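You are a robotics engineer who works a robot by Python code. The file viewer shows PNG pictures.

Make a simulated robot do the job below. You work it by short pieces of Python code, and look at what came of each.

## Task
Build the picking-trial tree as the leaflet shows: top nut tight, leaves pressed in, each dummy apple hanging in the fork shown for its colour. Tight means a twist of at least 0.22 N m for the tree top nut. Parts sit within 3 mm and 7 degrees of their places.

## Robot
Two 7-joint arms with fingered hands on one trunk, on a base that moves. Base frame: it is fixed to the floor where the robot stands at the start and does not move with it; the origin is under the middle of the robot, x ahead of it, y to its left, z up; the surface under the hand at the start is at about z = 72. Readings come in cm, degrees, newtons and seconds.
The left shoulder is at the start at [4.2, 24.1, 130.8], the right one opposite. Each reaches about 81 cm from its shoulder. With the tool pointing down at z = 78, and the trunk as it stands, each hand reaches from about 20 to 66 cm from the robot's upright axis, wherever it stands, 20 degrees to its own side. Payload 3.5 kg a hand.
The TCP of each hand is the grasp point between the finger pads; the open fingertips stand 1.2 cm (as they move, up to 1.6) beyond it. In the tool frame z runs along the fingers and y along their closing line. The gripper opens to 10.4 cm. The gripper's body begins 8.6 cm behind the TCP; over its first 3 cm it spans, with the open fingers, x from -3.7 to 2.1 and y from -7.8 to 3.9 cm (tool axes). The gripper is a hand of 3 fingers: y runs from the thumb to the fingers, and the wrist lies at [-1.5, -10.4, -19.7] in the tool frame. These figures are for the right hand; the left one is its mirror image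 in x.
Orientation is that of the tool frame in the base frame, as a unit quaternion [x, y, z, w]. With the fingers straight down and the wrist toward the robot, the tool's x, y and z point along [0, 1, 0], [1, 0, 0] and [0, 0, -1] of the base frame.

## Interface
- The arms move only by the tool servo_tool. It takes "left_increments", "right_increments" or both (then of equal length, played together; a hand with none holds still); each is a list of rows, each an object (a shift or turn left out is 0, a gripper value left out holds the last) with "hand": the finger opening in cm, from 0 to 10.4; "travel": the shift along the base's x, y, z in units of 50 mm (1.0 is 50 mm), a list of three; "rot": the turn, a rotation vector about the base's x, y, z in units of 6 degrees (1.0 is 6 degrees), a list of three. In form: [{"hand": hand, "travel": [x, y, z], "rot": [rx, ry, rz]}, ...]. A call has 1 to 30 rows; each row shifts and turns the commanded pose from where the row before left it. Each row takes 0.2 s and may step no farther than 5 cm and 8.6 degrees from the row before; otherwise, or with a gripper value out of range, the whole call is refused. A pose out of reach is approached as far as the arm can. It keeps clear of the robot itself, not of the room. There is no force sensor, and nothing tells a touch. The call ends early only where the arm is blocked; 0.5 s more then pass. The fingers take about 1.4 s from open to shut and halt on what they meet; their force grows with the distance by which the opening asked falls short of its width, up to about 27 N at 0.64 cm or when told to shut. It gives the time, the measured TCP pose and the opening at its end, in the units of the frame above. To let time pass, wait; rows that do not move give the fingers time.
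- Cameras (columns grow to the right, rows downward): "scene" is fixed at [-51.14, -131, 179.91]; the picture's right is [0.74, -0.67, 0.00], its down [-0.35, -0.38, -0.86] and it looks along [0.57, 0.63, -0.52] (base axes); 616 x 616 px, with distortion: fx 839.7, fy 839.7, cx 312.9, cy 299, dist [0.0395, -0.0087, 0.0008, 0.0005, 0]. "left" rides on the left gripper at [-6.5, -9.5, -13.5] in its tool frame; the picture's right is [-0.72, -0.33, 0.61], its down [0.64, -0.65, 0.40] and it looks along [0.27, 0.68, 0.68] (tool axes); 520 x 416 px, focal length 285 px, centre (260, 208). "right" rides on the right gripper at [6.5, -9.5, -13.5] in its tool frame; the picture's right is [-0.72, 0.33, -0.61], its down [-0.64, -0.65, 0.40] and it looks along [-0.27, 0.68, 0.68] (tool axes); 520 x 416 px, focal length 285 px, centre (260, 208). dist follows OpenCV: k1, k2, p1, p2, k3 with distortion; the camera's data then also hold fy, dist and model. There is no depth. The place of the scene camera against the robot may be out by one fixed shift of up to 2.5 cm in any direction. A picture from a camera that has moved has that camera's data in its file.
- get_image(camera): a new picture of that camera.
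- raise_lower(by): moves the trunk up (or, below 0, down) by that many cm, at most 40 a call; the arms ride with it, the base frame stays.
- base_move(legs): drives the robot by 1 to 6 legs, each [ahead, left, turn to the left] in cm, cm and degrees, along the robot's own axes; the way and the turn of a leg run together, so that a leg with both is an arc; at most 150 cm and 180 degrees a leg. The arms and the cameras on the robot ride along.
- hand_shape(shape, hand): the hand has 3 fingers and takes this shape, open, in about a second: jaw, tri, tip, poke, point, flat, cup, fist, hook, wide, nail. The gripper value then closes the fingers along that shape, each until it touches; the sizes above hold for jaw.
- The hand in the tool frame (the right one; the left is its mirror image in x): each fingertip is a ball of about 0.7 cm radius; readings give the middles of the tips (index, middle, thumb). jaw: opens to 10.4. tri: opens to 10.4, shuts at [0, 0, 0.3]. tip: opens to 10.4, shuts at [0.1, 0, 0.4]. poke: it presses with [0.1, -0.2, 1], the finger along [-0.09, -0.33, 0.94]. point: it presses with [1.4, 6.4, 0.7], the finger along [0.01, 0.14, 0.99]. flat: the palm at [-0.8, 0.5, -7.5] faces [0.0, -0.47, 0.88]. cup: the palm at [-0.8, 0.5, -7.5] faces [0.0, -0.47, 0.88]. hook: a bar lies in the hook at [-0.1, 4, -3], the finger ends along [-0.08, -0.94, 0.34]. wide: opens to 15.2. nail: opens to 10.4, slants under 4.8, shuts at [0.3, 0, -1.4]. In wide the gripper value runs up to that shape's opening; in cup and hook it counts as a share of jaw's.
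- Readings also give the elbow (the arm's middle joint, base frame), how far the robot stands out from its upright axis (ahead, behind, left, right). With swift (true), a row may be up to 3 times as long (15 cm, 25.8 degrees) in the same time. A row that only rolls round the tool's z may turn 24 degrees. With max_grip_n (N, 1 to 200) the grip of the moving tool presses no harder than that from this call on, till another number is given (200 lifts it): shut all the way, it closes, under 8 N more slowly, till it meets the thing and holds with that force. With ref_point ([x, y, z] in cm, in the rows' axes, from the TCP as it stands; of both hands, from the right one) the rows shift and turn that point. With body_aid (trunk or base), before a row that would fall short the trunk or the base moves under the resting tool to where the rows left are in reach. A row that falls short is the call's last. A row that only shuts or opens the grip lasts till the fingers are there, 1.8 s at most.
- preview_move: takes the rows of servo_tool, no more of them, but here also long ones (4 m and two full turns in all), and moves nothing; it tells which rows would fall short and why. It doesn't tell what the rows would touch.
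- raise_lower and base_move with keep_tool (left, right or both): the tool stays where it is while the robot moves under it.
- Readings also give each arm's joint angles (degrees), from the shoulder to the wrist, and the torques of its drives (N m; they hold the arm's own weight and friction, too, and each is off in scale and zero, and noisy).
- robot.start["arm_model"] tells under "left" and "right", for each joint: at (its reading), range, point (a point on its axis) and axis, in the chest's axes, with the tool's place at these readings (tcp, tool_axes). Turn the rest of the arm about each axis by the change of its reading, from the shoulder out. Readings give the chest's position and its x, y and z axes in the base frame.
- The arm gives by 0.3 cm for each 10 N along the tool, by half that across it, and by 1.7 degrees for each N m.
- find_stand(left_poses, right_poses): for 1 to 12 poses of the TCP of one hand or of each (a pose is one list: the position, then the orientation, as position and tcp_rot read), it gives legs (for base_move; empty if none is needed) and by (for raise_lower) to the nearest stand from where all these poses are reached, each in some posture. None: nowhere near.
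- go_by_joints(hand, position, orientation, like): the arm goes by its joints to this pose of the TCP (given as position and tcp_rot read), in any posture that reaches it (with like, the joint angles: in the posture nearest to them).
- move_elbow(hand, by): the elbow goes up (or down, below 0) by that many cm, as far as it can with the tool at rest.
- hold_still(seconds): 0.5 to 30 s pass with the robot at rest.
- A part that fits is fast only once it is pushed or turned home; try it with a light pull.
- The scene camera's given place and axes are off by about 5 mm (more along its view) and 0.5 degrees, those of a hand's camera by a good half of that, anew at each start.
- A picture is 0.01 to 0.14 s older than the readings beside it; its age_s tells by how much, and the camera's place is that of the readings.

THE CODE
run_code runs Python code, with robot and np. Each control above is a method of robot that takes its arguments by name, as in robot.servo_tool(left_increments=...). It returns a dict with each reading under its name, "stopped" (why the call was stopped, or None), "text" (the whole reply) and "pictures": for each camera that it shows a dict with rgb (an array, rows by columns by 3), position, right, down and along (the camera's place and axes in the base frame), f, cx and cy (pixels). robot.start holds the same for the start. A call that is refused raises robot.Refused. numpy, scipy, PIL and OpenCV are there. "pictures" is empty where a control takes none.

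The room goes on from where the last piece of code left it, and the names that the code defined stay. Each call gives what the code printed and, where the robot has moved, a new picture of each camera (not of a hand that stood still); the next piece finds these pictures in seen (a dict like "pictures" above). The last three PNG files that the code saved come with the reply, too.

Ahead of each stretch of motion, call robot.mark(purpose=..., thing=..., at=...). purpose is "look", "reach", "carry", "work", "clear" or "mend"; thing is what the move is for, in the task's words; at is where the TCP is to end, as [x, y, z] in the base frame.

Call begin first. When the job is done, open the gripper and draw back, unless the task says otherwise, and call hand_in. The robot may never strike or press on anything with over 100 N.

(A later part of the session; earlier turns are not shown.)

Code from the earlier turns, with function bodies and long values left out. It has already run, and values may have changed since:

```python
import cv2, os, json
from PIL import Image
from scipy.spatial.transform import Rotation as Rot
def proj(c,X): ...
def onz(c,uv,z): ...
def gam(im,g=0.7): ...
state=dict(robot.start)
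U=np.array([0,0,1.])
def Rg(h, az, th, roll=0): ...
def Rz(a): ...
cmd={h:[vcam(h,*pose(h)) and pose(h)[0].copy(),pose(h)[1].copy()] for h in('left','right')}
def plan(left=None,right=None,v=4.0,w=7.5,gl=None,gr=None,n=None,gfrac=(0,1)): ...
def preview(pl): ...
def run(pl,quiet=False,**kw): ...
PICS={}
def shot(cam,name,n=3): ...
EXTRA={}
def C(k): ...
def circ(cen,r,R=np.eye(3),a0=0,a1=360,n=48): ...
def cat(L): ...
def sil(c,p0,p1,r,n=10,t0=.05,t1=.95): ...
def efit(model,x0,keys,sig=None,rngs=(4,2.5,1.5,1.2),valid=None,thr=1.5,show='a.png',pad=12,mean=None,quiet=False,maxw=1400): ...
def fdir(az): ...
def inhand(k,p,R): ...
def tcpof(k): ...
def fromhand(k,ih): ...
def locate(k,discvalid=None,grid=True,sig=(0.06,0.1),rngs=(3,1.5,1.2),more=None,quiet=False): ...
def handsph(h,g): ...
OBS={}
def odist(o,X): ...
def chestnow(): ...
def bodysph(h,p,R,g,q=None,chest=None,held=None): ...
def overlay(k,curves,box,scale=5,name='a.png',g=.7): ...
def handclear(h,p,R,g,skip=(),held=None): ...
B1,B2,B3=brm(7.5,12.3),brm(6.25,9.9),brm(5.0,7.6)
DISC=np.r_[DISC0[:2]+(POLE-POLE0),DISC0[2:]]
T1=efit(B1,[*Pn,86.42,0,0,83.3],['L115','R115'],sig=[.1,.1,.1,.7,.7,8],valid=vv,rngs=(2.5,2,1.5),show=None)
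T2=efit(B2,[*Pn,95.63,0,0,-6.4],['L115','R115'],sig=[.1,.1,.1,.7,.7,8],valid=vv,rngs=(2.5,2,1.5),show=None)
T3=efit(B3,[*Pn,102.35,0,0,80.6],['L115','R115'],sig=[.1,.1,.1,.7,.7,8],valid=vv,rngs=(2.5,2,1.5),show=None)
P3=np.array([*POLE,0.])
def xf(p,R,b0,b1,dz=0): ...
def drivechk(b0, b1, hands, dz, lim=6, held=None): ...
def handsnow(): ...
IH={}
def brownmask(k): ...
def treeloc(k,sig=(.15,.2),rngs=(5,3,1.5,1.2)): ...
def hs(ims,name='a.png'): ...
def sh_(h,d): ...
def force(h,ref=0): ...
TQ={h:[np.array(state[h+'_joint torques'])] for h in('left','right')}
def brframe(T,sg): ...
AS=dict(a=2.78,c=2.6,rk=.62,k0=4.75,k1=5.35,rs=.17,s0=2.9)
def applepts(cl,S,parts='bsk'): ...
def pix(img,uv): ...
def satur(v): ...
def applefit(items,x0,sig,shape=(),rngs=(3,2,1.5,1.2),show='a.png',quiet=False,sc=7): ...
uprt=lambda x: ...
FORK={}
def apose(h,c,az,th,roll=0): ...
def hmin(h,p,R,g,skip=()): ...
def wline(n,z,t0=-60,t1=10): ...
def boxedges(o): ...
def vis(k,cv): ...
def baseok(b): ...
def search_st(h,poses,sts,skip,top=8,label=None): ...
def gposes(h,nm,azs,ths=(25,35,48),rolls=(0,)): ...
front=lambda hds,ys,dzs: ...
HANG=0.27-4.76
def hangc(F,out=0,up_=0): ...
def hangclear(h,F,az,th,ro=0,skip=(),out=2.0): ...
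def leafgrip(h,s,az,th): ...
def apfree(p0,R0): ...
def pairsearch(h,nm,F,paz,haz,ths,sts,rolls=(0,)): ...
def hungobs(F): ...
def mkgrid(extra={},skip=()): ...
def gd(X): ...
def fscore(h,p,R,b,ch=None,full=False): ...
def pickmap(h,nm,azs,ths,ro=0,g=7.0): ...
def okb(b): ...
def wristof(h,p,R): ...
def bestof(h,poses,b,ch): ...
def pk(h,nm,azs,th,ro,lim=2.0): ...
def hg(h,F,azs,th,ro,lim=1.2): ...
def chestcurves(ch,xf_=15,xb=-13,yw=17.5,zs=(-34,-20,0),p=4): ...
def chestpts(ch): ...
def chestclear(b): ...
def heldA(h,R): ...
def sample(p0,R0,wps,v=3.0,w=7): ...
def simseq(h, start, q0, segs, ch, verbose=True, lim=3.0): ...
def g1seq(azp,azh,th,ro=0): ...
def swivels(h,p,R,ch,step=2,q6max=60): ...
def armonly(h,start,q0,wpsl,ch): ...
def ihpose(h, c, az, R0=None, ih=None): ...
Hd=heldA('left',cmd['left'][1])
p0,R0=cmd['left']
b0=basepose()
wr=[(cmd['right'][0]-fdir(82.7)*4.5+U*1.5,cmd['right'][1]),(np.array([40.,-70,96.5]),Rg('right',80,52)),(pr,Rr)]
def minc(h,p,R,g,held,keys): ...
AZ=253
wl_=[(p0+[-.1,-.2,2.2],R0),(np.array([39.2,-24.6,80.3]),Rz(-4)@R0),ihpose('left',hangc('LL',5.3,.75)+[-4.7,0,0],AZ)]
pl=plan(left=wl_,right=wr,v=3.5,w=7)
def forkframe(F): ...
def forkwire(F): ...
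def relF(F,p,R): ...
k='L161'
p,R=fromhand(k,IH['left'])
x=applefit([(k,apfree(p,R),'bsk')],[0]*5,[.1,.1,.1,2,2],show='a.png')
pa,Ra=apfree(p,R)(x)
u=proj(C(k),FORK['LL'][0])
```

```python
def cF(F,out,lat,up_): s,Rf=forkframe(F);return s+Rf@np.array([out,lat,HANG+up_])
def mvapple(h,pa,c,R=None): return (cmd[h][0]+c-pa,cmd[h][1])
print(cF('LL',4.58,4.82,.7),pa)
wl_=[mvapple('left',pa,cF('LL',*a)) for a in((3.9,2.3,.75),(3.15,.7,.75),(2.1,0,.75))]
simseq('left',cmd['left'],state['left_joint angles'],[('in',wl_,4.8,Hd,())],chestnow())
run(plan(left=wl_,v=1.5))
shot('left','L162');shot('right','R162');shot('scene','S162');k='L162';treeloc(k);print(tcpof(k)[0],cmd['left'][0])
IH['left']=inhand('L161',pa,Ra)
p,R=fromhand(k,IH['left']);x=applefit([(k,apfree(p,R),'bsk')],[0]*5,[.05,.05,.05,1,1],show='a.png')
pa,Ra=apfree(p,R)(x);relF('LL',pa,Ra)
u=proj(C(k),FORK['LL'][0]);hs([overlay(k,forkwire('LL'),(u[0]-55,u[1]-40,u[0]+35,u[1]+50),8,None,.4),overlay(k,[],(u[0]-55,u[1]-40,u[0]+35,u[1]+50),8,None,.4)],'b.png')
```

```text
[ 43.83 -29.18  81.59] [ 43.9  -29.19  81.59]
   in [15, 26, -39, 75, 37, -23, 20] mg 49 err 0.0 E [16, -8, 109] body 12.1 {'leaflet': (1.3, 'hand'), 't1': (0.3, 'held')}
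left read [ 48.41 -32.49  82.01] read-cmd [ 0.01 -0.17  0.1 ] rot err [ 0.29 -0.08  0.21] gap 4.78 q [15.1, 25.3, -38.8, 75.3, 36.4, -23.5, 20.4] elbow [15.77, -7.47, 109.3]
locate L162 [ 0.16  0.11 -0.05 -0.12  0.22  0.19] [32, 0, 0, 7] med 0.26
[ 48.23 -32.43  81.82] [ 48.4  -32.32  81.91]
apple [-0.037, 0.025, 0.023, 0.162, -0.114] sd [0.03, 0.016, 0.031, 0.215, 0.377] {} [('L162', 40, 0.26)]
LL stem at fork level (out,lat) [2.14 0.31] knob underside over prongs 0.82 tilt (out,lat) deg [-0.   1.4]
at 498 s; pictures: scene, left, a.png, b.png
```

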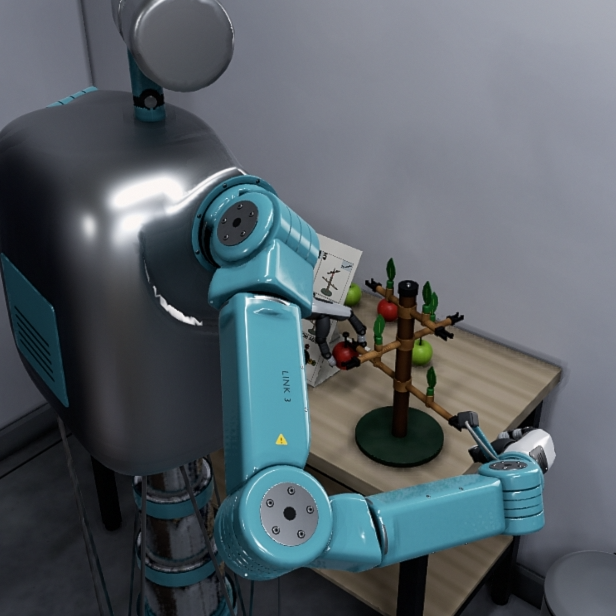

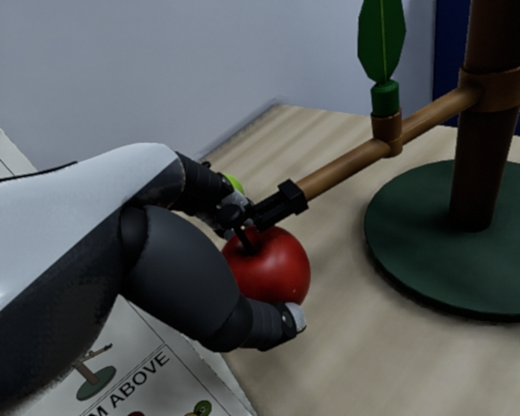

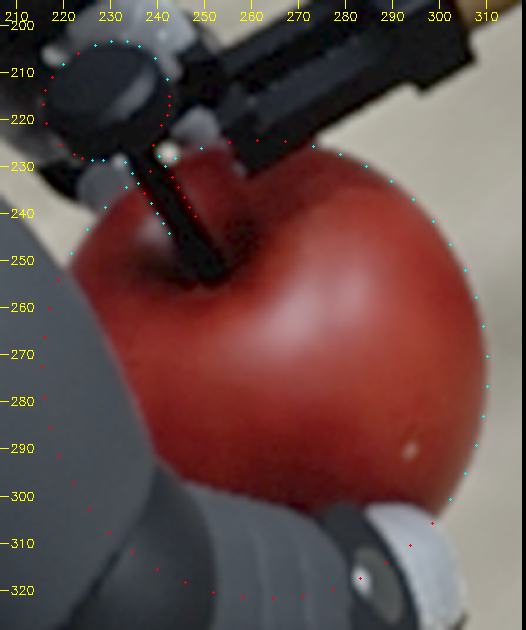

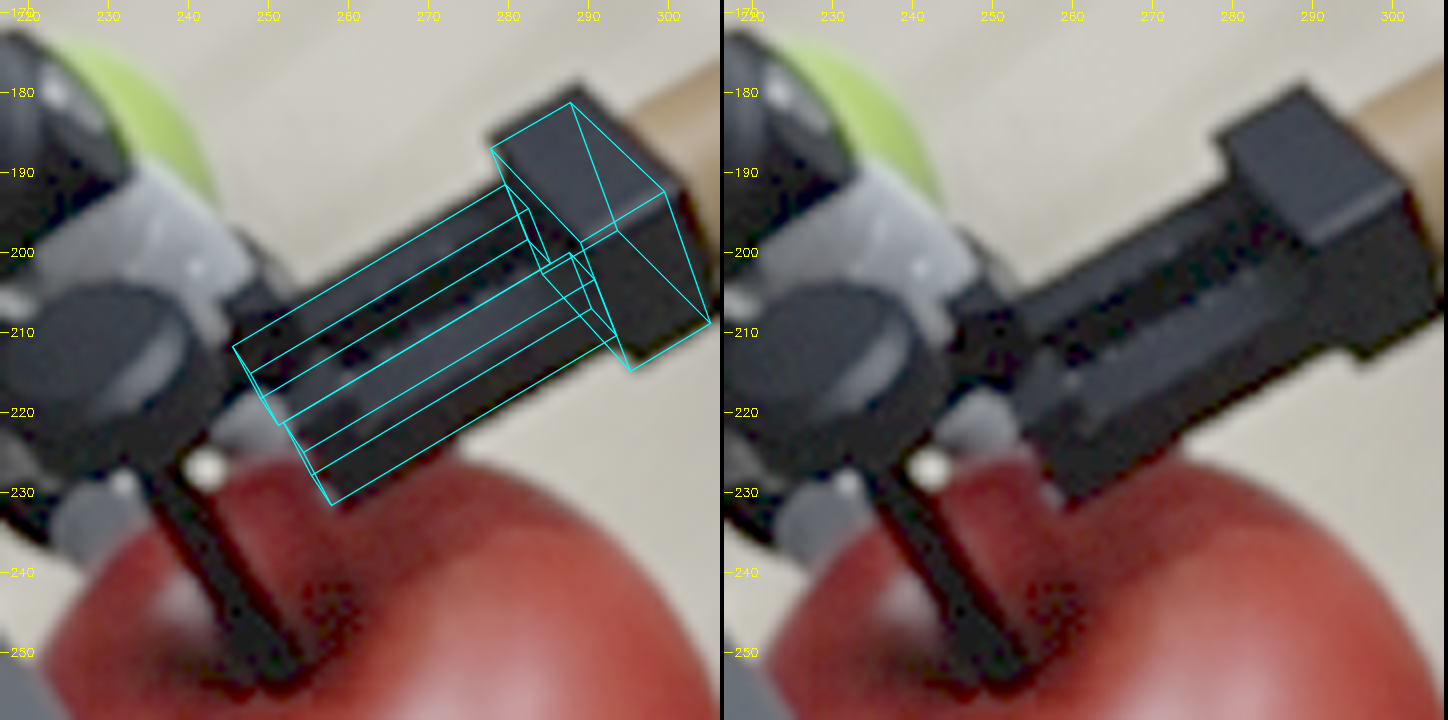

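```python
print(DISC,P3)
def forkcurves(F,c):
    # silhouette edges of block and prongs as seen from camera c
    s,R=forkframe(F);cl=R.T@(c['position']-s);A=[];B=[]
    def sil_box(lo,hi,n=5,only=None):
        lo=np.array(lo);hi=np.array(hi)
        for ax in range(3):
            o=[a for a in range(3) if a!=ax]
            for i in(0,1):
                for j in(0,1):
                    v=[(cl[o[0]]<lo[o[0]]) if i==0 else (cl[o[0]]>hi[o[0]]),(cl[o[1]]<lo[o[1]]) if j==0 else (cl[o[1]]>hi[o[1]])]
                    if v[0]==v[1] or (only is not None and ax!=only): continue
                    for t in np.linspace(.25,.75,n):
                        p=np.zeros(3);p[ax]=lo[ax]+t*(hi[ax]-lo[ax]);p[o[0]]=(lo,hi)[i][o[0]];p[o[1]]=(lo,hi)[j][o[1]];A.append(p);B.append(p+.05*np.eye(3)[ax])
    sil_box((-.87,-.65,-.25),(.9,.65,.27),8,0)
    return s+np.array(A)@R.T,s+np.array(B)@R.T
def fulltree(k,sig=(.15,.2),disc=None,rngs=(4,2.5,1.5,1.2),forks=()):
    vf=brownmask(k);al=lambda u,v:np.ones(len(u),bool)
    locate(k,disc,grid=True,sig=sig,rngs=rngs,more=lambda c:[(B1(T1,c,k),vf),(B2(T2,c,k),vf),(B3(T3,c,k),vf),(cat([sil(c,P3+U*a,P3+U*b,1.487,n=8) for a,b in((74.5,83.5),(87,93),(96,100),(102.6,104))]),vf)]+[(forkcurves(F,c),al) for F in forks])
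k='L162';EXTRA.pop(k);fulltree(k,disc=lambda u,v:(u<440)&(v<290)&(v>150),forks=['LL']);print(tcpof(k)[0],cmd['left'][0]);relF('LL',*fromhand(k,IH['left']))
fulltree('R162',disc=lambda u,v:(u>0));fulltree('S162',sig=(.02,.03),disc=lambda u,v:(u>0))
p,R=fromhand(k,IH['left'])
for it in ('R162','S162'):
    x=applefit([(it,apfree(p,R),'b')],[0]*5,[.3,.3,.3,.1,.1],show=None);relF('LL',*apfree(p,R)(x))
x=applefit([('R162',apfree(p,R),'bsk'),('S162',apfree(p,R),'bsk'),(k,apfree(p,R),'bsk')],[0]*5,[.3,.3,.3,1,1],show='a.png');relF('LL',*apfree(p,R)(x))
overlay(k,[circ(DISC[:3],DISC[3],n=120)[0]],(250,0,520,340),3.5,'b.png',.5)
```

```text
[ 46.22 -49.21  73.24   8.48] [ 46.15 -49.24   0.  ]
locate L162 [ 0.07  0.35 -0.23 -0.67  0.44  0.21] [45, 29, 0, 0, 9, 0] med 0.22
[ 48.16 -32.23  81.92] [ 48.4  -32.32  81.91]
LL stem at fork level (out,lat) [2.33 0.39] knob underside over prongs 0.89 tilt (out,lat) deg [0.3 1.9]
locate R162 [ 0.13  0.28  0.2  -0.27  0.27  0.01] [105, 42, 52, 36, 59] med 0.27
locate S162 [ 0.    0.02  0.01  0.   -0.    0.06] [33, 107, 59, 44, 59, 60] med 0.22
apple [0.268, -0.106, -0.088, 0.0, 0.0] sd [0.13, 0.214, 0.148, 0.1, 0.1] {} [('R162', 26, 0.15)]
LL stem at fork level (out,lat) [2.26 0.11] knob underside over prongs 0.8 tilt (out,lat) deg [0.3 1.9]
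apple [0.151, -0.251, -0.09, -0.0, 0.0] sd [0.176, 0.181, 0.175, 0.1, 0.1] {} [('S162', 22, 0.16)]
LL stem at fork level (out,lat) [2.1  0.21] knob underside over prongs 0.8 tilt (out,lat) deg [0.3 1.9]
apple [0.286, -0.064, -0.265, -0.361, 2.811] sd [0.025, 0.015, 0.016, 0.262, 0.351] {} [('R162', 38, 0.45), ('S162', 54, 0.2), ('L162', 30, 0.51)]
LL stem at fork level (out,lat) [ 2.35 -0.08] knob underside over prongs 0.63 tilt (out,lat) deg [ 1.  -0.8]
at 498 s; pictures: a.png, b.png
```

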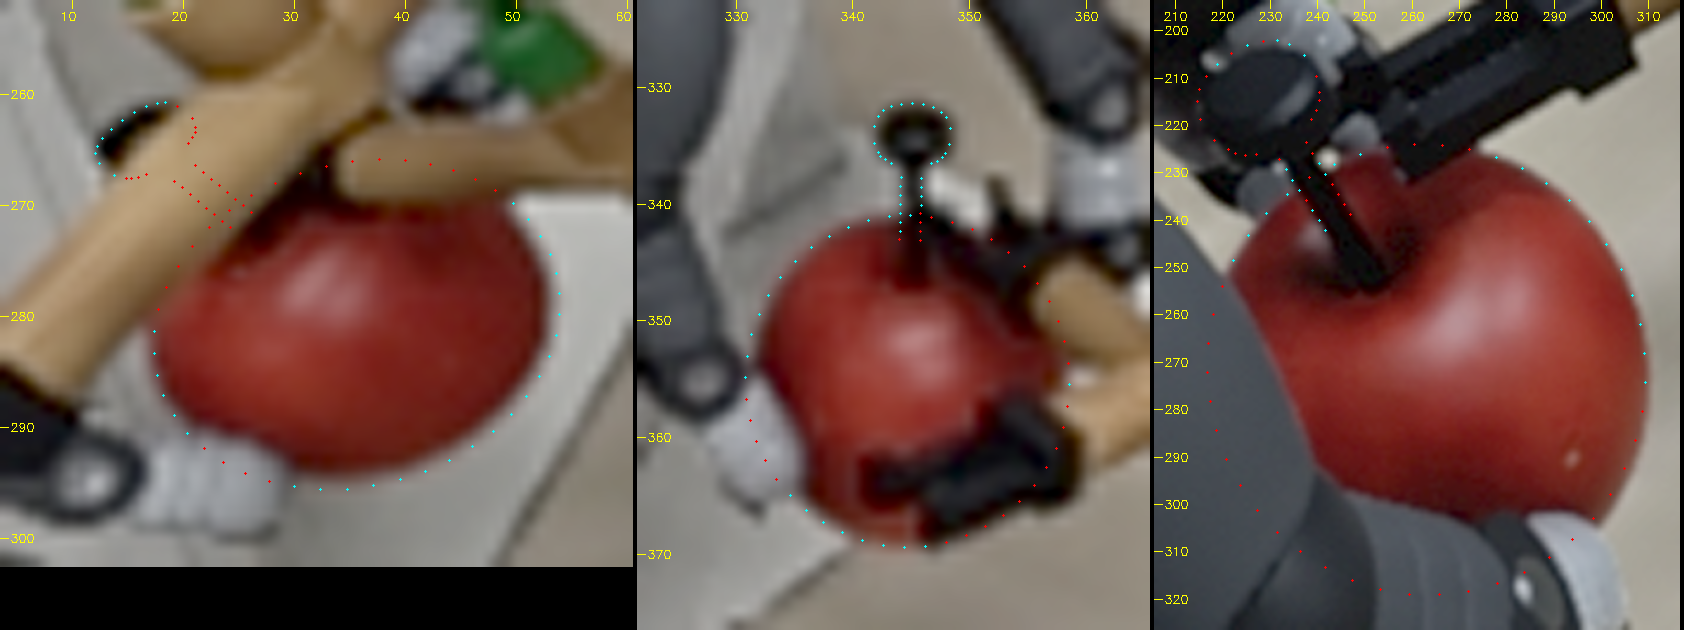

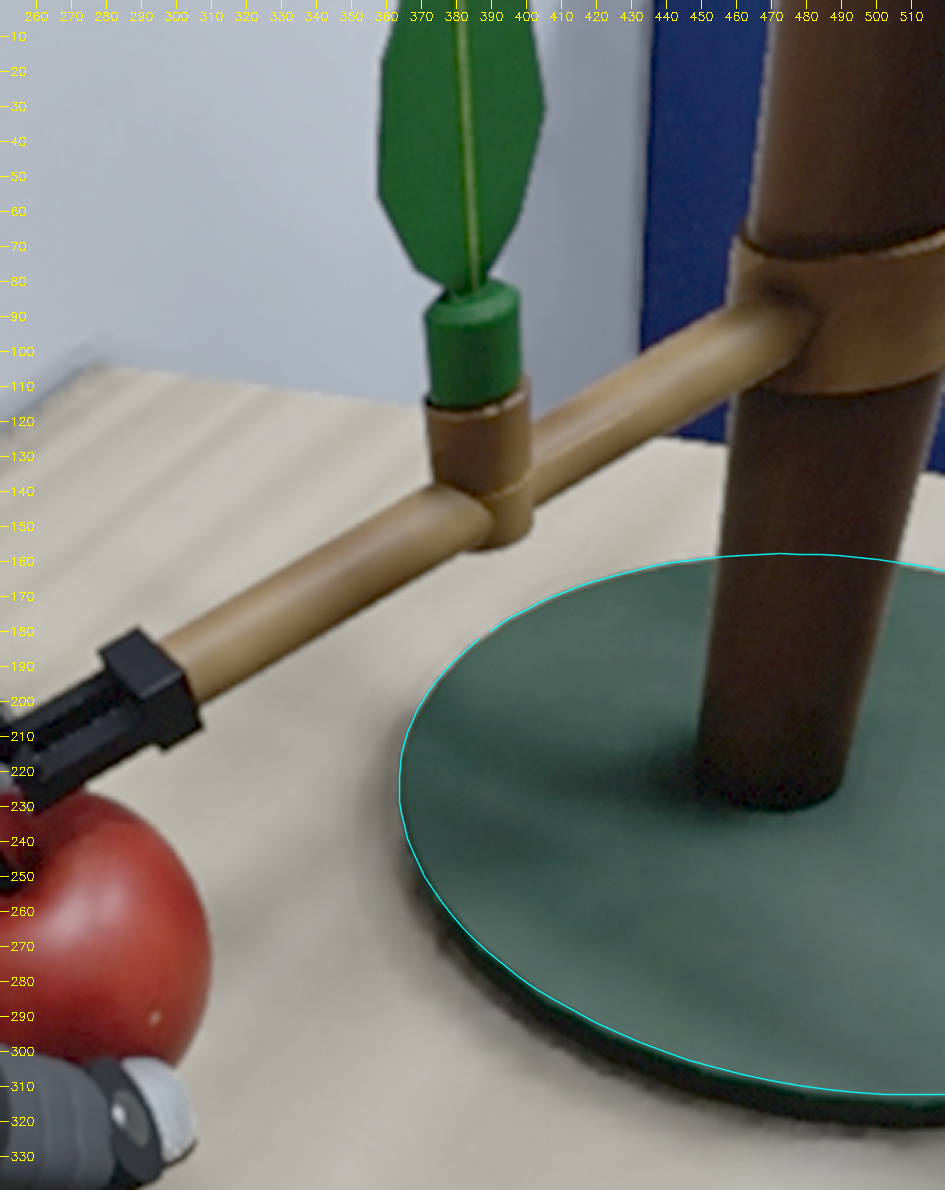

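```python
def apF(F,tilt=(0,0)):
    s,Rf=forkframe(F)
    def f(x):
        t=np.radians(x[3:5]) if len(x)>3 else np.radians(tilt);z=Rf@np.array([t[0],t[1],1.]);z/=np.linalg.norm(z);R=Rot.align_vectors([z],[U])[0].as_matrix()
        k0=s+Rf@np.array([x[0],x[1],.27+x[2]]);return k0-z*AS['k0'],R
    return f
EXTRA.pop('L162');treeloc('L162')
for it,parts in(('S162','sk'),('S162','bsk'),('R162','bk')):
    x=applefit([(it,apF('LL'),parts)],[2.14,.1,.8,0,.5],[.03,.3,.3,.3,1],show=None)
u=proj(C('S162'),FORK['LL'][0]);hs([overlay('S162',forkwire('LL'),(u[0]-22,u[1]-22,u[0]+16,u[1]+16),18,None,.5),overlay('S162',[],(u[0]-22,u[1]-22,u[0]+16,u[1]+16),18,None,.5)],'b.png')
```

```text
locate L162 [ 0.16  0.11 -0.05 -0.12  0.22  0.19] [32, 0, 0, 7] med 0.26
apple [2.139, 0.021, 0.771, -0.043, -0.002] sd [0.03, 0.032, 0.037, 0.298, 0.871] {} [('S162', 32, 0.07)]
apple [2.139, 0.021, 0.768, -0.02, -0.149] sd [0.03, 0.032, 0.035, 0.283, 0.621] {} [('S162', 53, 0.12)]
apple [2.143, 0.001, 0.816, -0.121, 0.033] sd [0.03, 0.028, 0.028, 0.287, 0.511] {} [('R162', 39, 0.13)]
at 498 s; pictures: b.png
```

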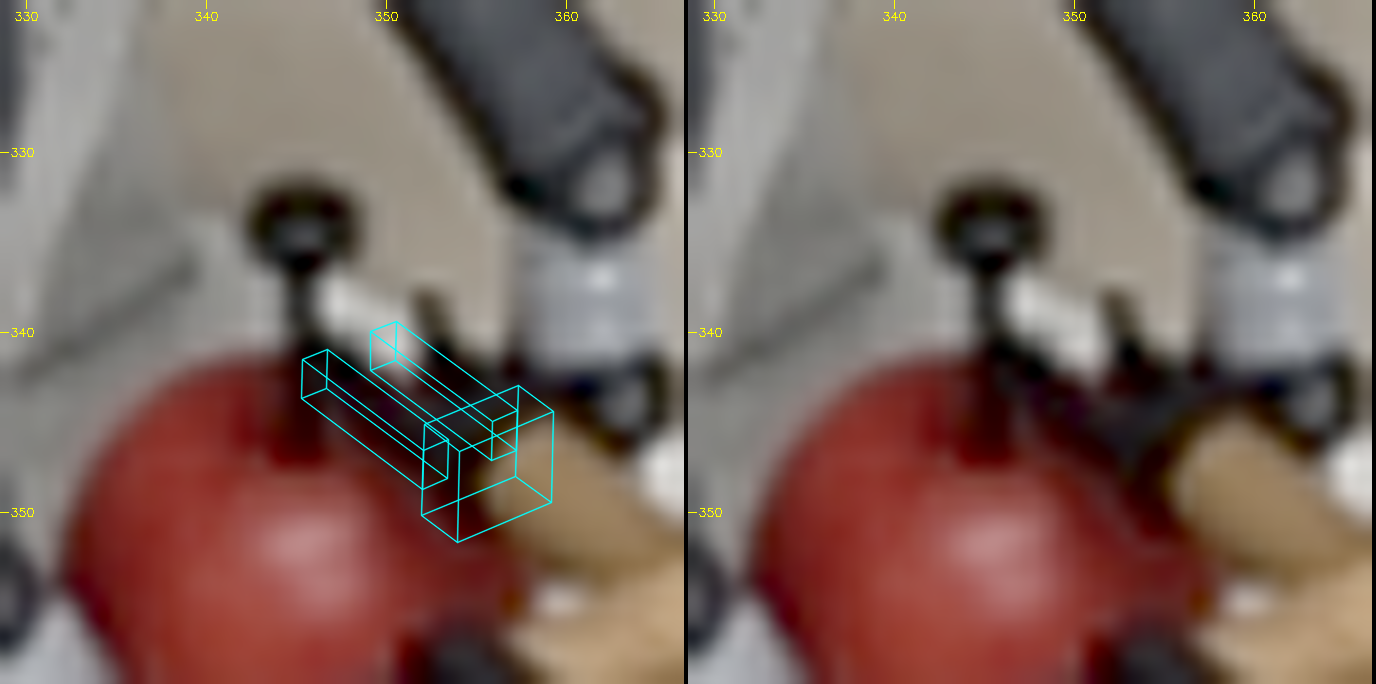

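```python
print(T1,T2,T3)
def rodline(T,sg,a=3,b=13.5):
    o,R=brframe(T,sg);return o,R
ims=[]
for F in ('LL','LR','TL','TR','MN','MF'):
    u=proj(C('S158'),FORK[F][0]);u=proj(C('S162'),FORK[F][0]);ims.append(overlay('S162',forkwire(F),(u[0]-14,u[1]-12,u[0]+14,u[1]+12),11,None,.5))
hs(ims,'a.png')
ims=[]
for F in ('LL','LR','TL','TR','MN','MF'):
    u=proj(C('R162'),FORK[F][0]);ims.append(overlay('R162',forkwire(F),(u[0]-18,u[1]-14,u[0]+18,u[1]+14),9,None,.5)) if u[0]>0 else None
hs(ims,'b.png')
```

```text
[ 46.13 -49.24  86.44   0.12   0.17  82.72] [ 46.14 -49.22  95.62   0.01   0.3   -6.43] [ 46.18 -49.24 102.34   0.05  -0.03  80.52]
at 498 s; pictures: a.png, b.png
```

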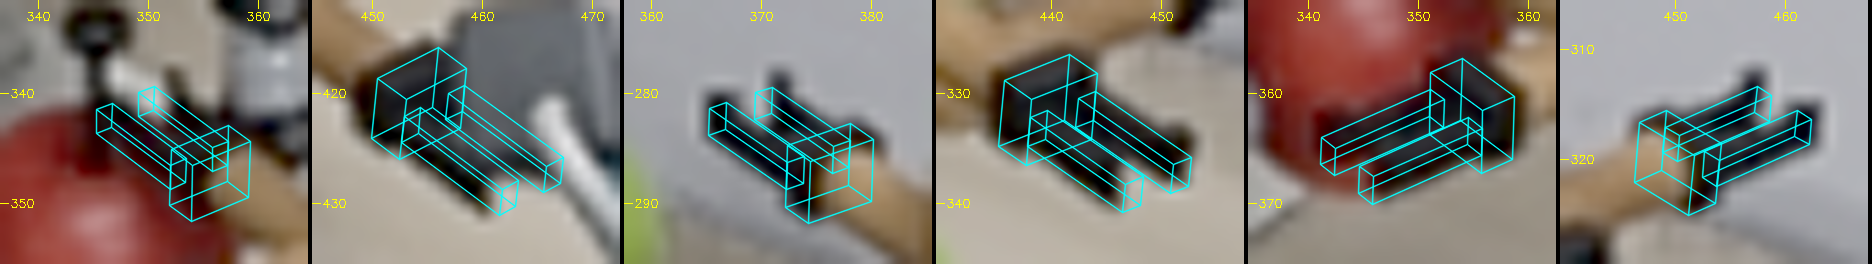

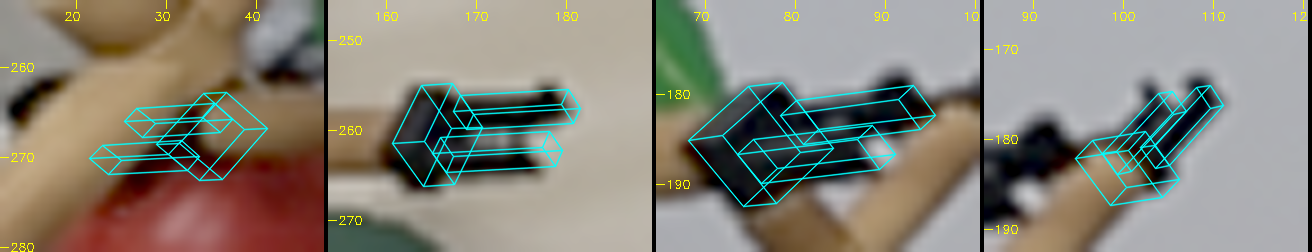

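```python
def brownmask(k):
    im=cv2.GaussianBlur(PICS[k]['rgb'].astype(np.float32),(0,0),.7);m=((im[...,0]-im[...,2])/(im[...,0]+6)>.28)&(im[...,0]>im[...,1]*1.08)&(im[...,1]>im[...,0]*.4)
    if PICS[k]['cam']=='right': m&=((im[...,0]-im[...,2])/(im[...,0]+6)>.33)
    m=cv2.dilate(m.astype(np.uint8),np.ones((5,5),np.uint8));H,W_=m.shape;return lambda u,v:m[np.clip(v,0,H-1).astype(int),np.clip(u,0,W_-1).astype(int)]>0
fulltree('S161',sig=(.02,.03),disc=lambda u,v:(u>0));fulltree('R161',disc=lambda u,v:(u>0))
TT=[]
for B,T,nm in((B1,T1,'a.png'),(B2,T2,None),(B3,T3,None)):
    for keys in (['S158'],['S161'],['S162'],['R162'],['S161','S162','R161','R162']):
        x=efit(B,T,keys,sig=[.03,.03,.03,.3,.3,2],valid={k:brownmask(k) for k in keys},rngs=(2,1.5,1.2),show=nm if len(keys)>1 else None,maxw=1900)
    TT.append(x)
```

```text
locate S161 [ 0.    0.02  0.01  0.   -0.    0.06] [33, 107, 58, 46, 60, 60] med 0.22
locate R161 [ 0.18  0.21  0.3  -0.23  0.35  0.09] [103, 50, 53, 34, 60] med 0.27
fit [46.141, -49.215, 86.476, 0.329, 0.197, 82.264] sd [0.022, 0.024, 0.022, 0.223, 0.291, 0.23] {'S158': (42, 0.09)}
fit [46.163, -49.221, 86.492, -0.08, 0.336, 81.857] sd [0.021, 0.024, 0.021, 0.213, 0.285, 0.21] {'S161': (63, 0.12)}
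fit [46.161, -49.218, 86.492, -0.069, 0.333, 81.892] sd [0.021, 0.024, 0.021, 0.211, 0.285, 0.21] {'S162': (65, 0.13)}
fit [46.161, -49.182, 86.547, 0.01, 0.364, 81.652] sd [0.02, 0.025, 0.02, 0.187, 0.283, 0.178] {'R162': (63, 0.24)}
fit [46.139, -49.154, 86.564, 0.234, 0.799, 81.976] sd [0.018, 0.021, 0.017, 0.118, 0.248, 0.111] {'S161': (64, 0.2), 'S162': (63, 0.18), 'R161': (66, 0.18), 'R162': (63, 0.22)}
fit [46.155, -49.202, 95.657, -0.26, 0.503, -6.542] sd [0.027, 0.022, 0.021, 0.291, 0.244, 0.289] {'S158': (52, 0.19)}
fit [46.169, -49.208, 95.667, -0.277, 0.493, -6.49] sd [0.026, 0.021, 0.021, 0.29, 0.241, 0.283] {'S161': (52, 0.2)}
fit [46.17, -49.208, 95.668, -0.277, 0.503, -6.502] sd [0.026, 0.021, 0.021, 0.29, 0.241, 0.285] {'S162': (51, 0.22)}
fit [46.194, -49.245, 95.654, -0.335, 0.786, -4.786] sd [0.026, 0.026, 0.015, 0.283, 0.219, 0.436] {'R162': (59, 0.27)}
fit [46.254, -49.219, 95.667, -1.385, -0.239, -7.304] sd [0.021, 0.017, 0.012, 0.237, 0.118, 0.186] {'S161': (53, 0.15), 'S162': (52, 0.17), 'R161': (58, 0.25), 'R162': (60, 0.31)}
fit [46.18, -49.209, 102.376, 0.01, 0.376, 80.4] sd [0.022, 0.025, 0.02, 0.252, 0.284, 0.292] {'S158': (65, 0.18)}
fit [46.194, -49.217, 102.386, 0.046, 0.314, 80.471] sd [0.022, 0.024, 0.019, 0.24, 0.284, 0.281] {'S161': (64, 0.2)}
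fit [46.193, -49.216, 102.386, 0.044, 0.316, 80.46] sd [0.022, 0.024, 0.019, 0.24, 0.284, 0.28] {'S162': (64, 0.2)}
fit [46.153, -49.216, 102.356, -0.135, 0.228, 79.853] sd [0.026, 0.028, 0.015, 0.209, 0.281, 0.399] {'R162': (36, 0.12)}
fit [46.203, -49.176, 102.365, 0.343, 0.667, 80.53] sd [0.019, 0.022, 0.013, 0.157, 0.253, 0.202] {'S161': (61, 0.19), 'S162': (62, 0.2), 'R161': (36, 0.26), 'R162': (36, 0.22)}
at 498 s; pictures: a.png
```

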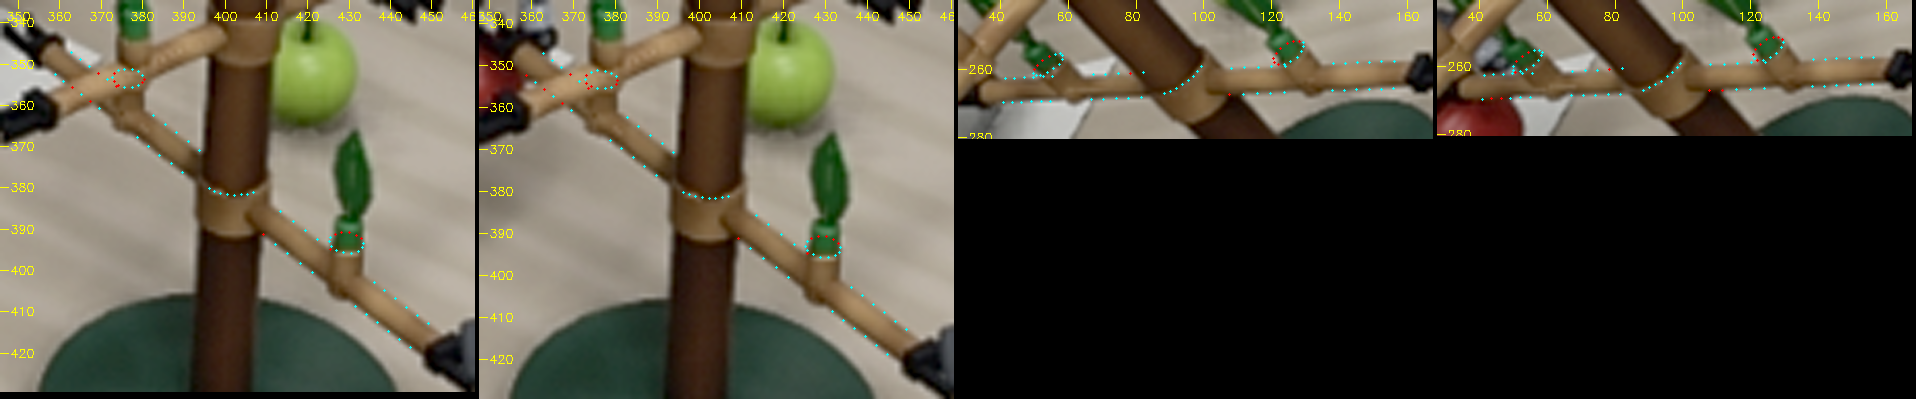

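```python
T1old=T1.copy();T1=np.array([46.155,-49.225,86.46,0.0,0.2,81.88])
def setforks():
    for F,T,sg,L in(('LL',T1,1,15.03),('LR',T1,-1,15.03)):
        o,R=brframe(T,sg);z=FORK[F][0][2];s=o+R[:,0]*L;s[2]=z;FORK[F]=(s,(np.degrees(np.arctan2(R[1,0],R[0,0]))+180)%360)
print(FORK['LL'],FORK['LR']);setforks();print(FORK['LL'],FORK['LR'])
EXTRA.pop('L162');k='L162';treeloc(k);print(tcpof(k)[0]);r_,hk=relF('LL',*fromhand(k,IH['left']))
x=applefit([('S162',apF('LL'),'bsk')],[2.14,.1,.8,0,.5],[.03,.3,.3,.3,1],show=None)
s,Rf=forkframe('LL');lat=0.5*(r_[1]+x[1]);print(lat)
TQ['left']=[np.array(state['left_joint torques'])]
p0,R0=cmd['left'];mv=lambda o,l,z:(p0+Rf@np.array([o-2.14,l-lat,z]),R0)
run(plan(left=[mv(1.65,0.03,-.05),mv(1.0,0,-.08),mv(0.05,0,-.1)],v=.6))
force('left')
shot('left','L163');shot('scene','S163');k='L163';treeloc(k);print(tcpof(k)[0],cmd['left'][0])
p,R=fromhand(k,IH['left']);x=applefit([(k,apfree(p,R),'bsk')],[0]*5,[.05,.05,.05,1,1],show='a.png')
pa,Ra=apfree(p,R)(x);relF('LL',pa,Ra)
u=proj(C(k),FORK['LL'][0]);hs([overlay(k,forkwire('LL'),(u[0]-45,u[1]-40,u[0]+45,u[1]+50),8,None,.4),overlay(k,[],(u[0]-45,u[1]-40,u[0]+45,u[1]+50),8,None,.4)],'b.png')
```

```text
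(array([ 48.03, -34.33,  85.38]), np.float64(262.7247659483862)) (array([ 44.22, -64.15,  85.33]), np.float64(82.72476594838626))
(array([ 48.27, -34.35,  85.38]), np.float64(261.8800488100872)) (array([ 44.03, -64.1 ,  85.33]), np.float64(81.8800488100872))
locate L162 [-0.1   0.01 -0.08  0.04 -0.1  -0.09] [30, 0, 0, 7] med 0.19
[ 48.3  -32.3   81.94]
LL stem at fork level (out,lat) [2.25 0.46] knob underside over prongs 0.92 tilt (out,lat) deg [0.  1.1]
apple [2.14, 0.283, 0.75, -0.02, -0.167] sd [0.03, 0.031, 0.035, 0.283, 0.619] {} [('S162', 53, 0.12)]
0.3731684309004967
left read [ 48.49 -34.54  81.88] read-cmd [ 0.02 -0.09  0.07] rot err [ 0.27 -0.07  0.28] gap 4.78 q [15.1, 21.6, -37.6, 74.4, 32.2, -24.8, 21.6] elbow [16.2, -9.35, 108.71]
left force on thing [-0.7  0.   1. ]
locate L163 [ 0.11  0.13 -0.17 -0.08  0.01 -0.03] [34, 0, 0, 11] med 0.21
[ 48.28 -34.49  81.9 ] [ 48.47 -34.45  81.81]
apple [-0.007, 0.01, 0.003, 0.159, -0.182] sd [0.033, 0.019, 0.039, 0.221, 0.503] {} [('L163', 21, 0.16)]
LL stem at fork level (out,lat) [0.08 0.21] knob underside over prongs 0.88 tilt (out,lat) deg [-0.1  1.5]
at 500 s; pictures: scene, left, a.png, b.png
```

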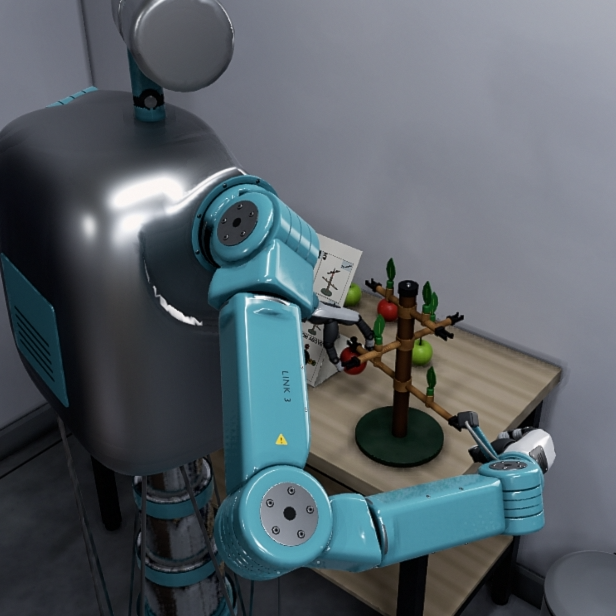

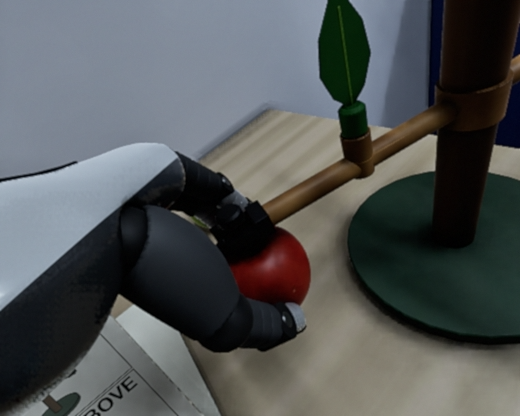

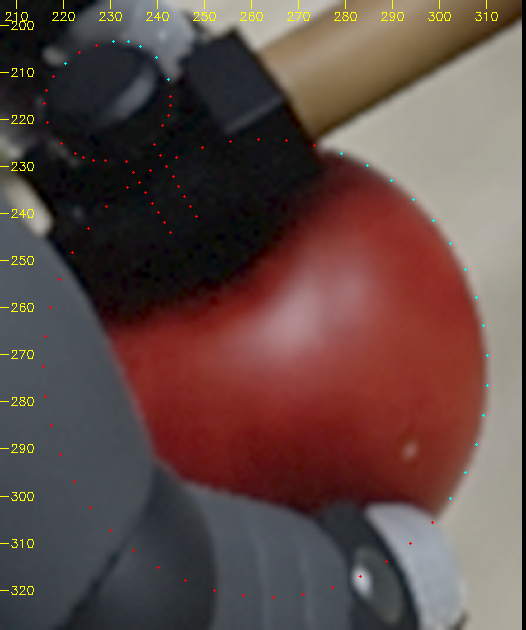

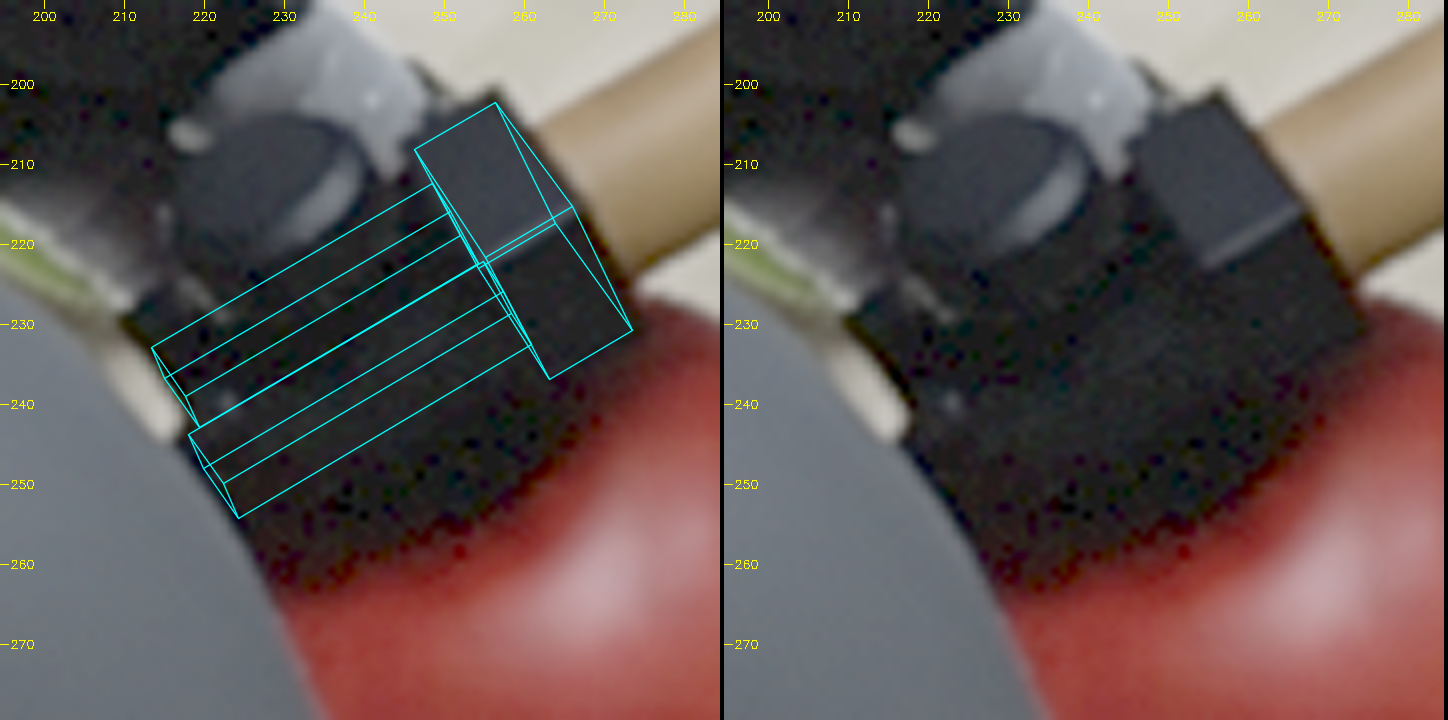

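```python
fulltree('S163',sig=(.02,.03),disc=lambda u,v:(u>0))
x=applefit([('S163',apF('LL'),'bk')],[0.05,.1,.75,0,.5],[.03,.3,.3,.3,1],show=None)
run(plan(left=[sh_('left',Rf@np.array([-.05,-.06,-.72]))],v=.4))
force('left')
shot('left','L164');shot('scene','S164');k='L164';treeloc(k);print(tcpof(k)[0],cmd['left'][0])
p,R=fromhand(k,IH['left']);x=applefit([(k,apfree(p,R),'bsk')],[0]*5,[.05,.05,.05,1,1],show=None)
pa,Ra=apfree(p,R)(x);relF('LL',pa,Ra)
u=proj(C(k),FORK['LL'][0]);hs([overlay(k,forkwire('LL'),(u[0]-45,u[1]-40,u[0]+45,u[1]+50),8,None,.4),overlay(k,[],(u[0]-45,u[1]-40,u[0]+45,u[1]+50),8,None,.4)],'b.png')
```

```text
locate S163 [ 0.    0.02  0.01 -0.   -0.    0.04] [36, 106, 58, 44, 62, 61] med 0.19
apple [0.046, -0.123, 0.632, 0.037, -0.0] sd [0.03, 0.036, 0.038, 0.279, 0.627] {} [('S163', 45, 0.12)]
left read [ 48.5  -34.53  81.22] read-cmd [-0.03 -0.03  0.13] rot err [ 0.27 -0.07  0.28] gap 4.78 q [15.7, 21.3, -38.5, 72.3, 33.2, -23.2, 20.8] elbow [16.09, -10.05, 108.67]
left force on thing [-1.6  0.7  1.4]
locate L164 [ 0.04 -0.   -0.08  0.12 -0.05  0.13] [33, 0, 0, 9] med 0.28
[ 48.33 -34.49  81.15] [ 48.53 -34.5   81.09]
apple [-0.004, 0.007, 0.013, 0.253, -0.031] sd [0.032, 0.018, 0.038, 0.265, 0.515] {} [('L164', 21, 0.2)]
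LL stem at fork level (out,lat) [0.07 0.14] knob underside over prongs 0.14 tilt (out,lat) deg [-0.1  1. ]
at 501 s; pictures: scene, left, b.png
```

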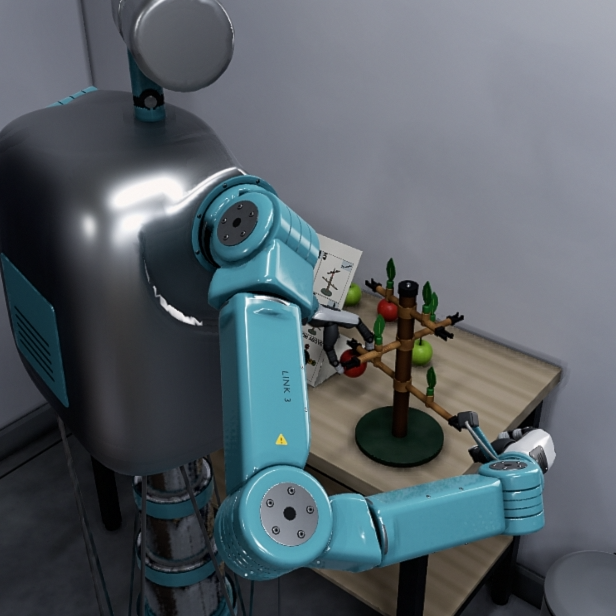

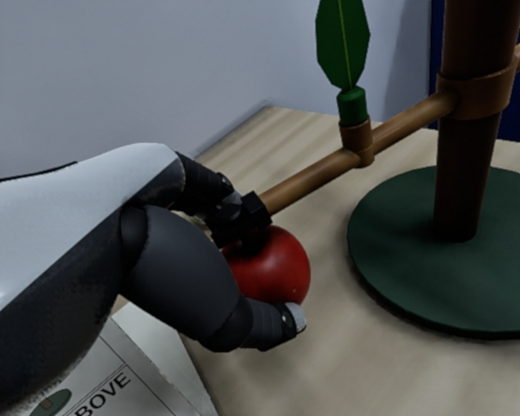

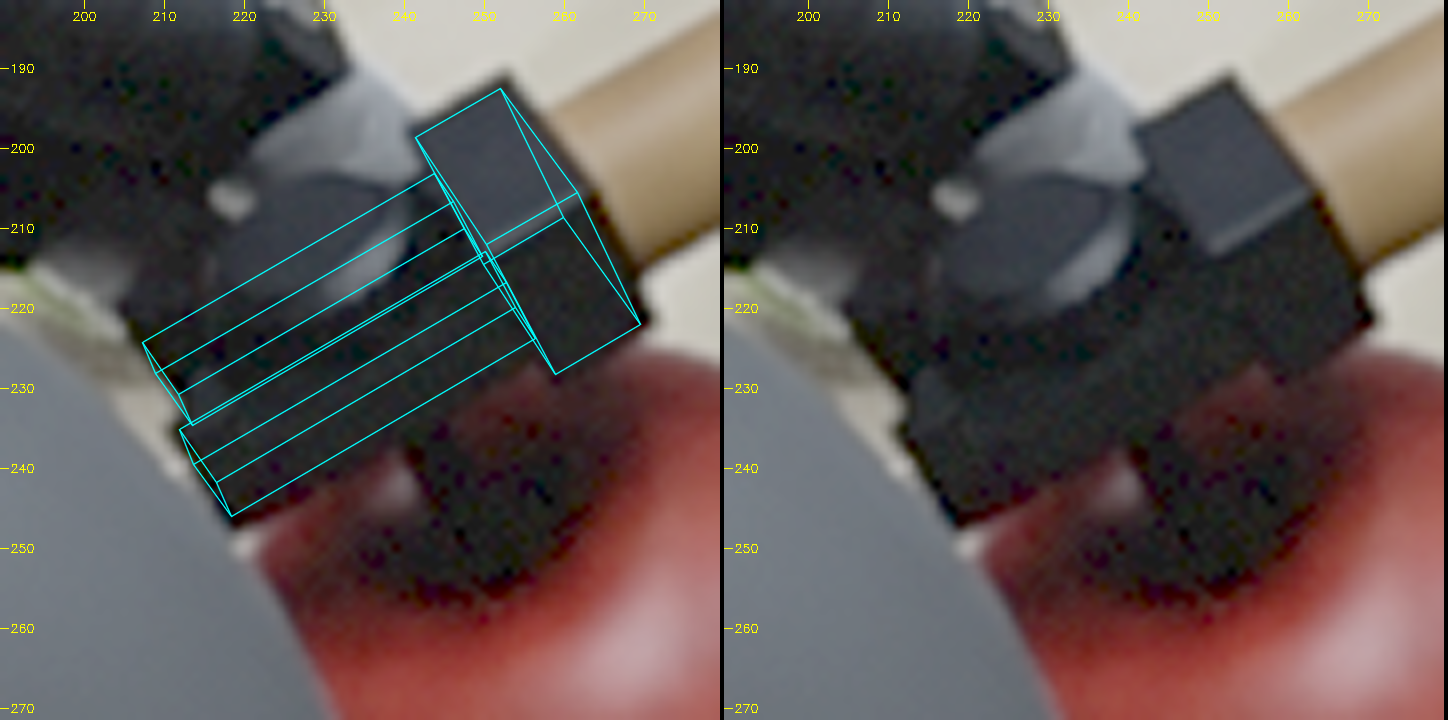

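```python
OBS.update(hungobs('LL'));OBS['t1']=('cap',FORK['LR'][0]-fdir(FORK['LR'][1])*.65,FORK['LL'][0]-fdir(FORK['LL'][1])*.65,.85)
def pathclear(h,start,wps,g,keys,held=None,v=.7):
    Ps,Rs=sample(*start,wps,v=v,w=3);S=handsph(h,g)
    if held is not None: S=np.vstack([S,held])
    X=(Ps[:,None]+np.einsum('nij,kj->nki',Rs,S[:,:3])).reshape(-1,3);r=np.tile(S[:,3],len(Ps))
    return {k:(odist(OBS[k],X)-r).reshape(len(Ps),-1).min(1) for k in keys}
p0,R0=cmd['left'];keys=('LL_a','LL_k','t1','leaflet','t3','lfLp','strut')
for g in (6.6,7.2):
  for wp in ([(0.3,1.5,3.5),(-.5,2.8,7),(-6,4,10),(-16,6,16)],[(0.3,1.2,2.5),(0,2.4,5.5),(-3,4,7.5),(-16,6,16)],[(0.3,1.3,3.5),(-.3,2.2,7.5),(-5,3.5,10),(-16,6,16)]):
    d=pathclear('left',(p0,R0),[(p0+np.array(w),R0) for w in wp],g,keys);print(g,{k:(round(v.min(),1),int(v.argmin())) for k,v in d.items() if v.min()<4},d['LL_a'][:8].round(1))
S1=(8,-58,35,-12)
for rel_,az,th in (((30,24,108),290,25),((28,26,110),280,20),((26,22,108),280,15)):
    pe=np.r_[b0[:2],0]+Rz(b0[2])@np.array(rel_,float);Re=Rg('left',az,th,-5)
    wl_=[(p0+[0.3,1.3,3.5],R0),(p0+[-.3,2.2,7.5],R0),(p0+[-5,3.5,10.5],R0),(pe,Re)]
    q,_,_=simseq('left',cmd['left'],state['left_joint angles'],[('out',wl_,7,None,())],chestnow());print(pe,xf(pe,Re,b0,S1,-17)[0])
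    drivechk(b0,S1[:3],{'left':(pe,Re,q,7),'right':handsnow()['right']},5)
```

```text
6.6 {'LL_a': (np.float64(-0.0), 1), 'LL_k': (np.float64(2.3), 0), 't1': (np.float64(2.2), 0), 'leaflet': (np.float64(3.1), 1)} [ 0.1 -0.   0.1  0.2  0.6  1.   1.5  2. ]
6.6 {'LL_a': (np.float64(0.0), 1), 'LL_k': (np.float64(2.3), 0), 't1': (np.float64(2.1), 13), 'leaflet': (np.float64(3.0), 1)} [0.1 0.  0.1 0.3 0.6 1.1 1.6 2.1]
6.6 {'LL_a': (np.float64(0.0), 1), 'LL_k': (np.float64(2.3), 0), 't1': (np.float64(2.2), 0), 'leaflet': (np.float64(3.1), 1)} [0.1 0.  0.1 0.3 0.6 1.  1.5 2. ]
7.2 {'LL_a': (np.float64(0.3), 1), 'LL_k': (np.float64(2.3), 0), 't1': (np.float64(2.3), 0), 'leaflet': (np.float64(3.1), 1)} [0.4 0.3 0.3 0.5 0.8 1.2 1.7 2.2]
7.2 {'LL_a': (np.float64(0.3), 1), 'LL_k': (np.float64(2.3), 0), 't1': (np.float64(2.3), 0), 'leaflet': (np.float64(3.0), 1)} [0.4 0.3 0.4 0.5 0.9 1.3 1.8 2.3]
7.2 {'LL_a': (np.float64(0.3), 1), 'LL_k': (np.float64(2.3), 0), 't1': (np.float64(2.3), 0), 'leaflet': (np.float64(3.1), 1)} [0.4 0.3 0.4 0.5 0.8 1.2 1.7 2.2]
   out [-31, 30, 3, 144, 8, -79, 63] mg 0 err 13.2 E [-4, -2, 112] body 5.0 {'t1': (2.6, 'hand'), 'LL_a': (0.8, 'hand'), 'LL_k': (2.5, 'hand')}
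[ 33.1  -21.13 108.  ] [ 18.81 -21.13  91.  ]
drive {('base', 'dcab'): (53.9, 0), ('base', 'carton'): (28.1, 1), ('axis', 'table'): (25.1, 13)}
   out [-44, 42, 22, 144, 25, -73, 61] mg 0 err 16.3 E [-5, 4, 119] body 4.5 {'t1': (2.5, 'hand'), 'LL_a': (0.8, 'hand'), 'LL_k': (2.5, 'hand')}
[ 31.32 -18.93 110.  ] [ 16.02 -20.64  93.  ]
drive {('base', 'dcab'): (53.9, 0), ('base', 'carton'): (28.1, 1), ('axis', 'table'): (25.1, 13)}
   out [-39, 37, -2, 144, 1, -85, 59] mg 0 err 20.3 E [-5, 1, 116] body 0.2 {'t1': (2.6, 'hand'), 'LL_a': (0.8, 'hand'), 'LL_k': (2.5, 'hand')}
[ 28.92 -22.7  108.  ] [ 16.68 -25.07  91.  ]
drive {('base', 'dcab'): (53.9, 0), ('base', 'carton'): (28.1, 1), ('axis', 'table'): (25.1, 13)}
at 501 s; pictures: none, as the robot has not moved
```

```python
for rel_,az,th in (((32,22,98),280,25),((34,24,99),275,30),((30,26,97),275,25)):
    pe=np.r_[b0[:2],0]+Rz(b0[2])@np.array(rel_,float);Re=Rg('left',az,th,-8)
    wl_=[(p0+[0.3,1.3,3.5],R0),(p0+[-.3,2.2,7.5],R0),(p0+[-5,4.5,11],R0),(pe,Re)]
    q,_,_=simseq('left',cmd['left'],state['left_joint angles'],[('out',wl_,7.2,None,())],chestnow());print(pe,xf(pe,Re,b0,S1,-17)[0],handclear('left',*xf(pe,Re,b0,S1,-17),7.2))
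    drivechk(b0,S1[:3],{'left':(pe,Re,q,7),'right':handsnow()['right']},5,lim=10)
```

```text
out [-30, 27, -6, 138, 3, -53, 55] mg 6 err 0.0 E [-4, -3, 111] body 5.6 {'t1': (2.7, 'hand'), 'LL_a': (0.9, 'hand'), 'LL_k': (2.6, 'hand')}
[ 34.88 -23.33  98.  ] [ 21.59 -21.62  81.  ] {}
drive {('base', 'dcab'): (53.9, 0), ('base', 'carton'): (28.1, 1), ('axis', 'table'): (25.1, 13)}
   out [-29, 37, -1, 134, 20, -44, 53] mg 10 err 0.0 E [-1, 1, 114] body 9.2 {'t1': (2.6, 'hand'), 'LL_a': (0.8, 'hand'), 'LL_k': (2.6, 'hand')}
[ 37.08 -21.55  99.  ] [ 22.09 -18.84  82.  ] {}
drive {('base', 'dcab'): (53.9, 0), ('base', 'carton'): (28.1, 1), ('axis', 'table'): (25.1, 13)}
   out [-39, 37, 2, 136, 14, -40, 53] mg 8 err 0.0 E [-5, 1, 116] body 7.1 {'t1': (2.6, 'hand'), 'LL_a': (0.8, 'hand'), 'LL_k': (2.6, 'hand')}
[ 33.31 -19.14  97.  ] [ 17.66 -19.49  80.  ] {}
drive {('base', 'dcab'): (53.9, 0), ('base', 'carton'): (28.1, 1), ('axis', 'table'): (25.1, 13)}
at 501 s; pictures: none, as the robot has not moved
```

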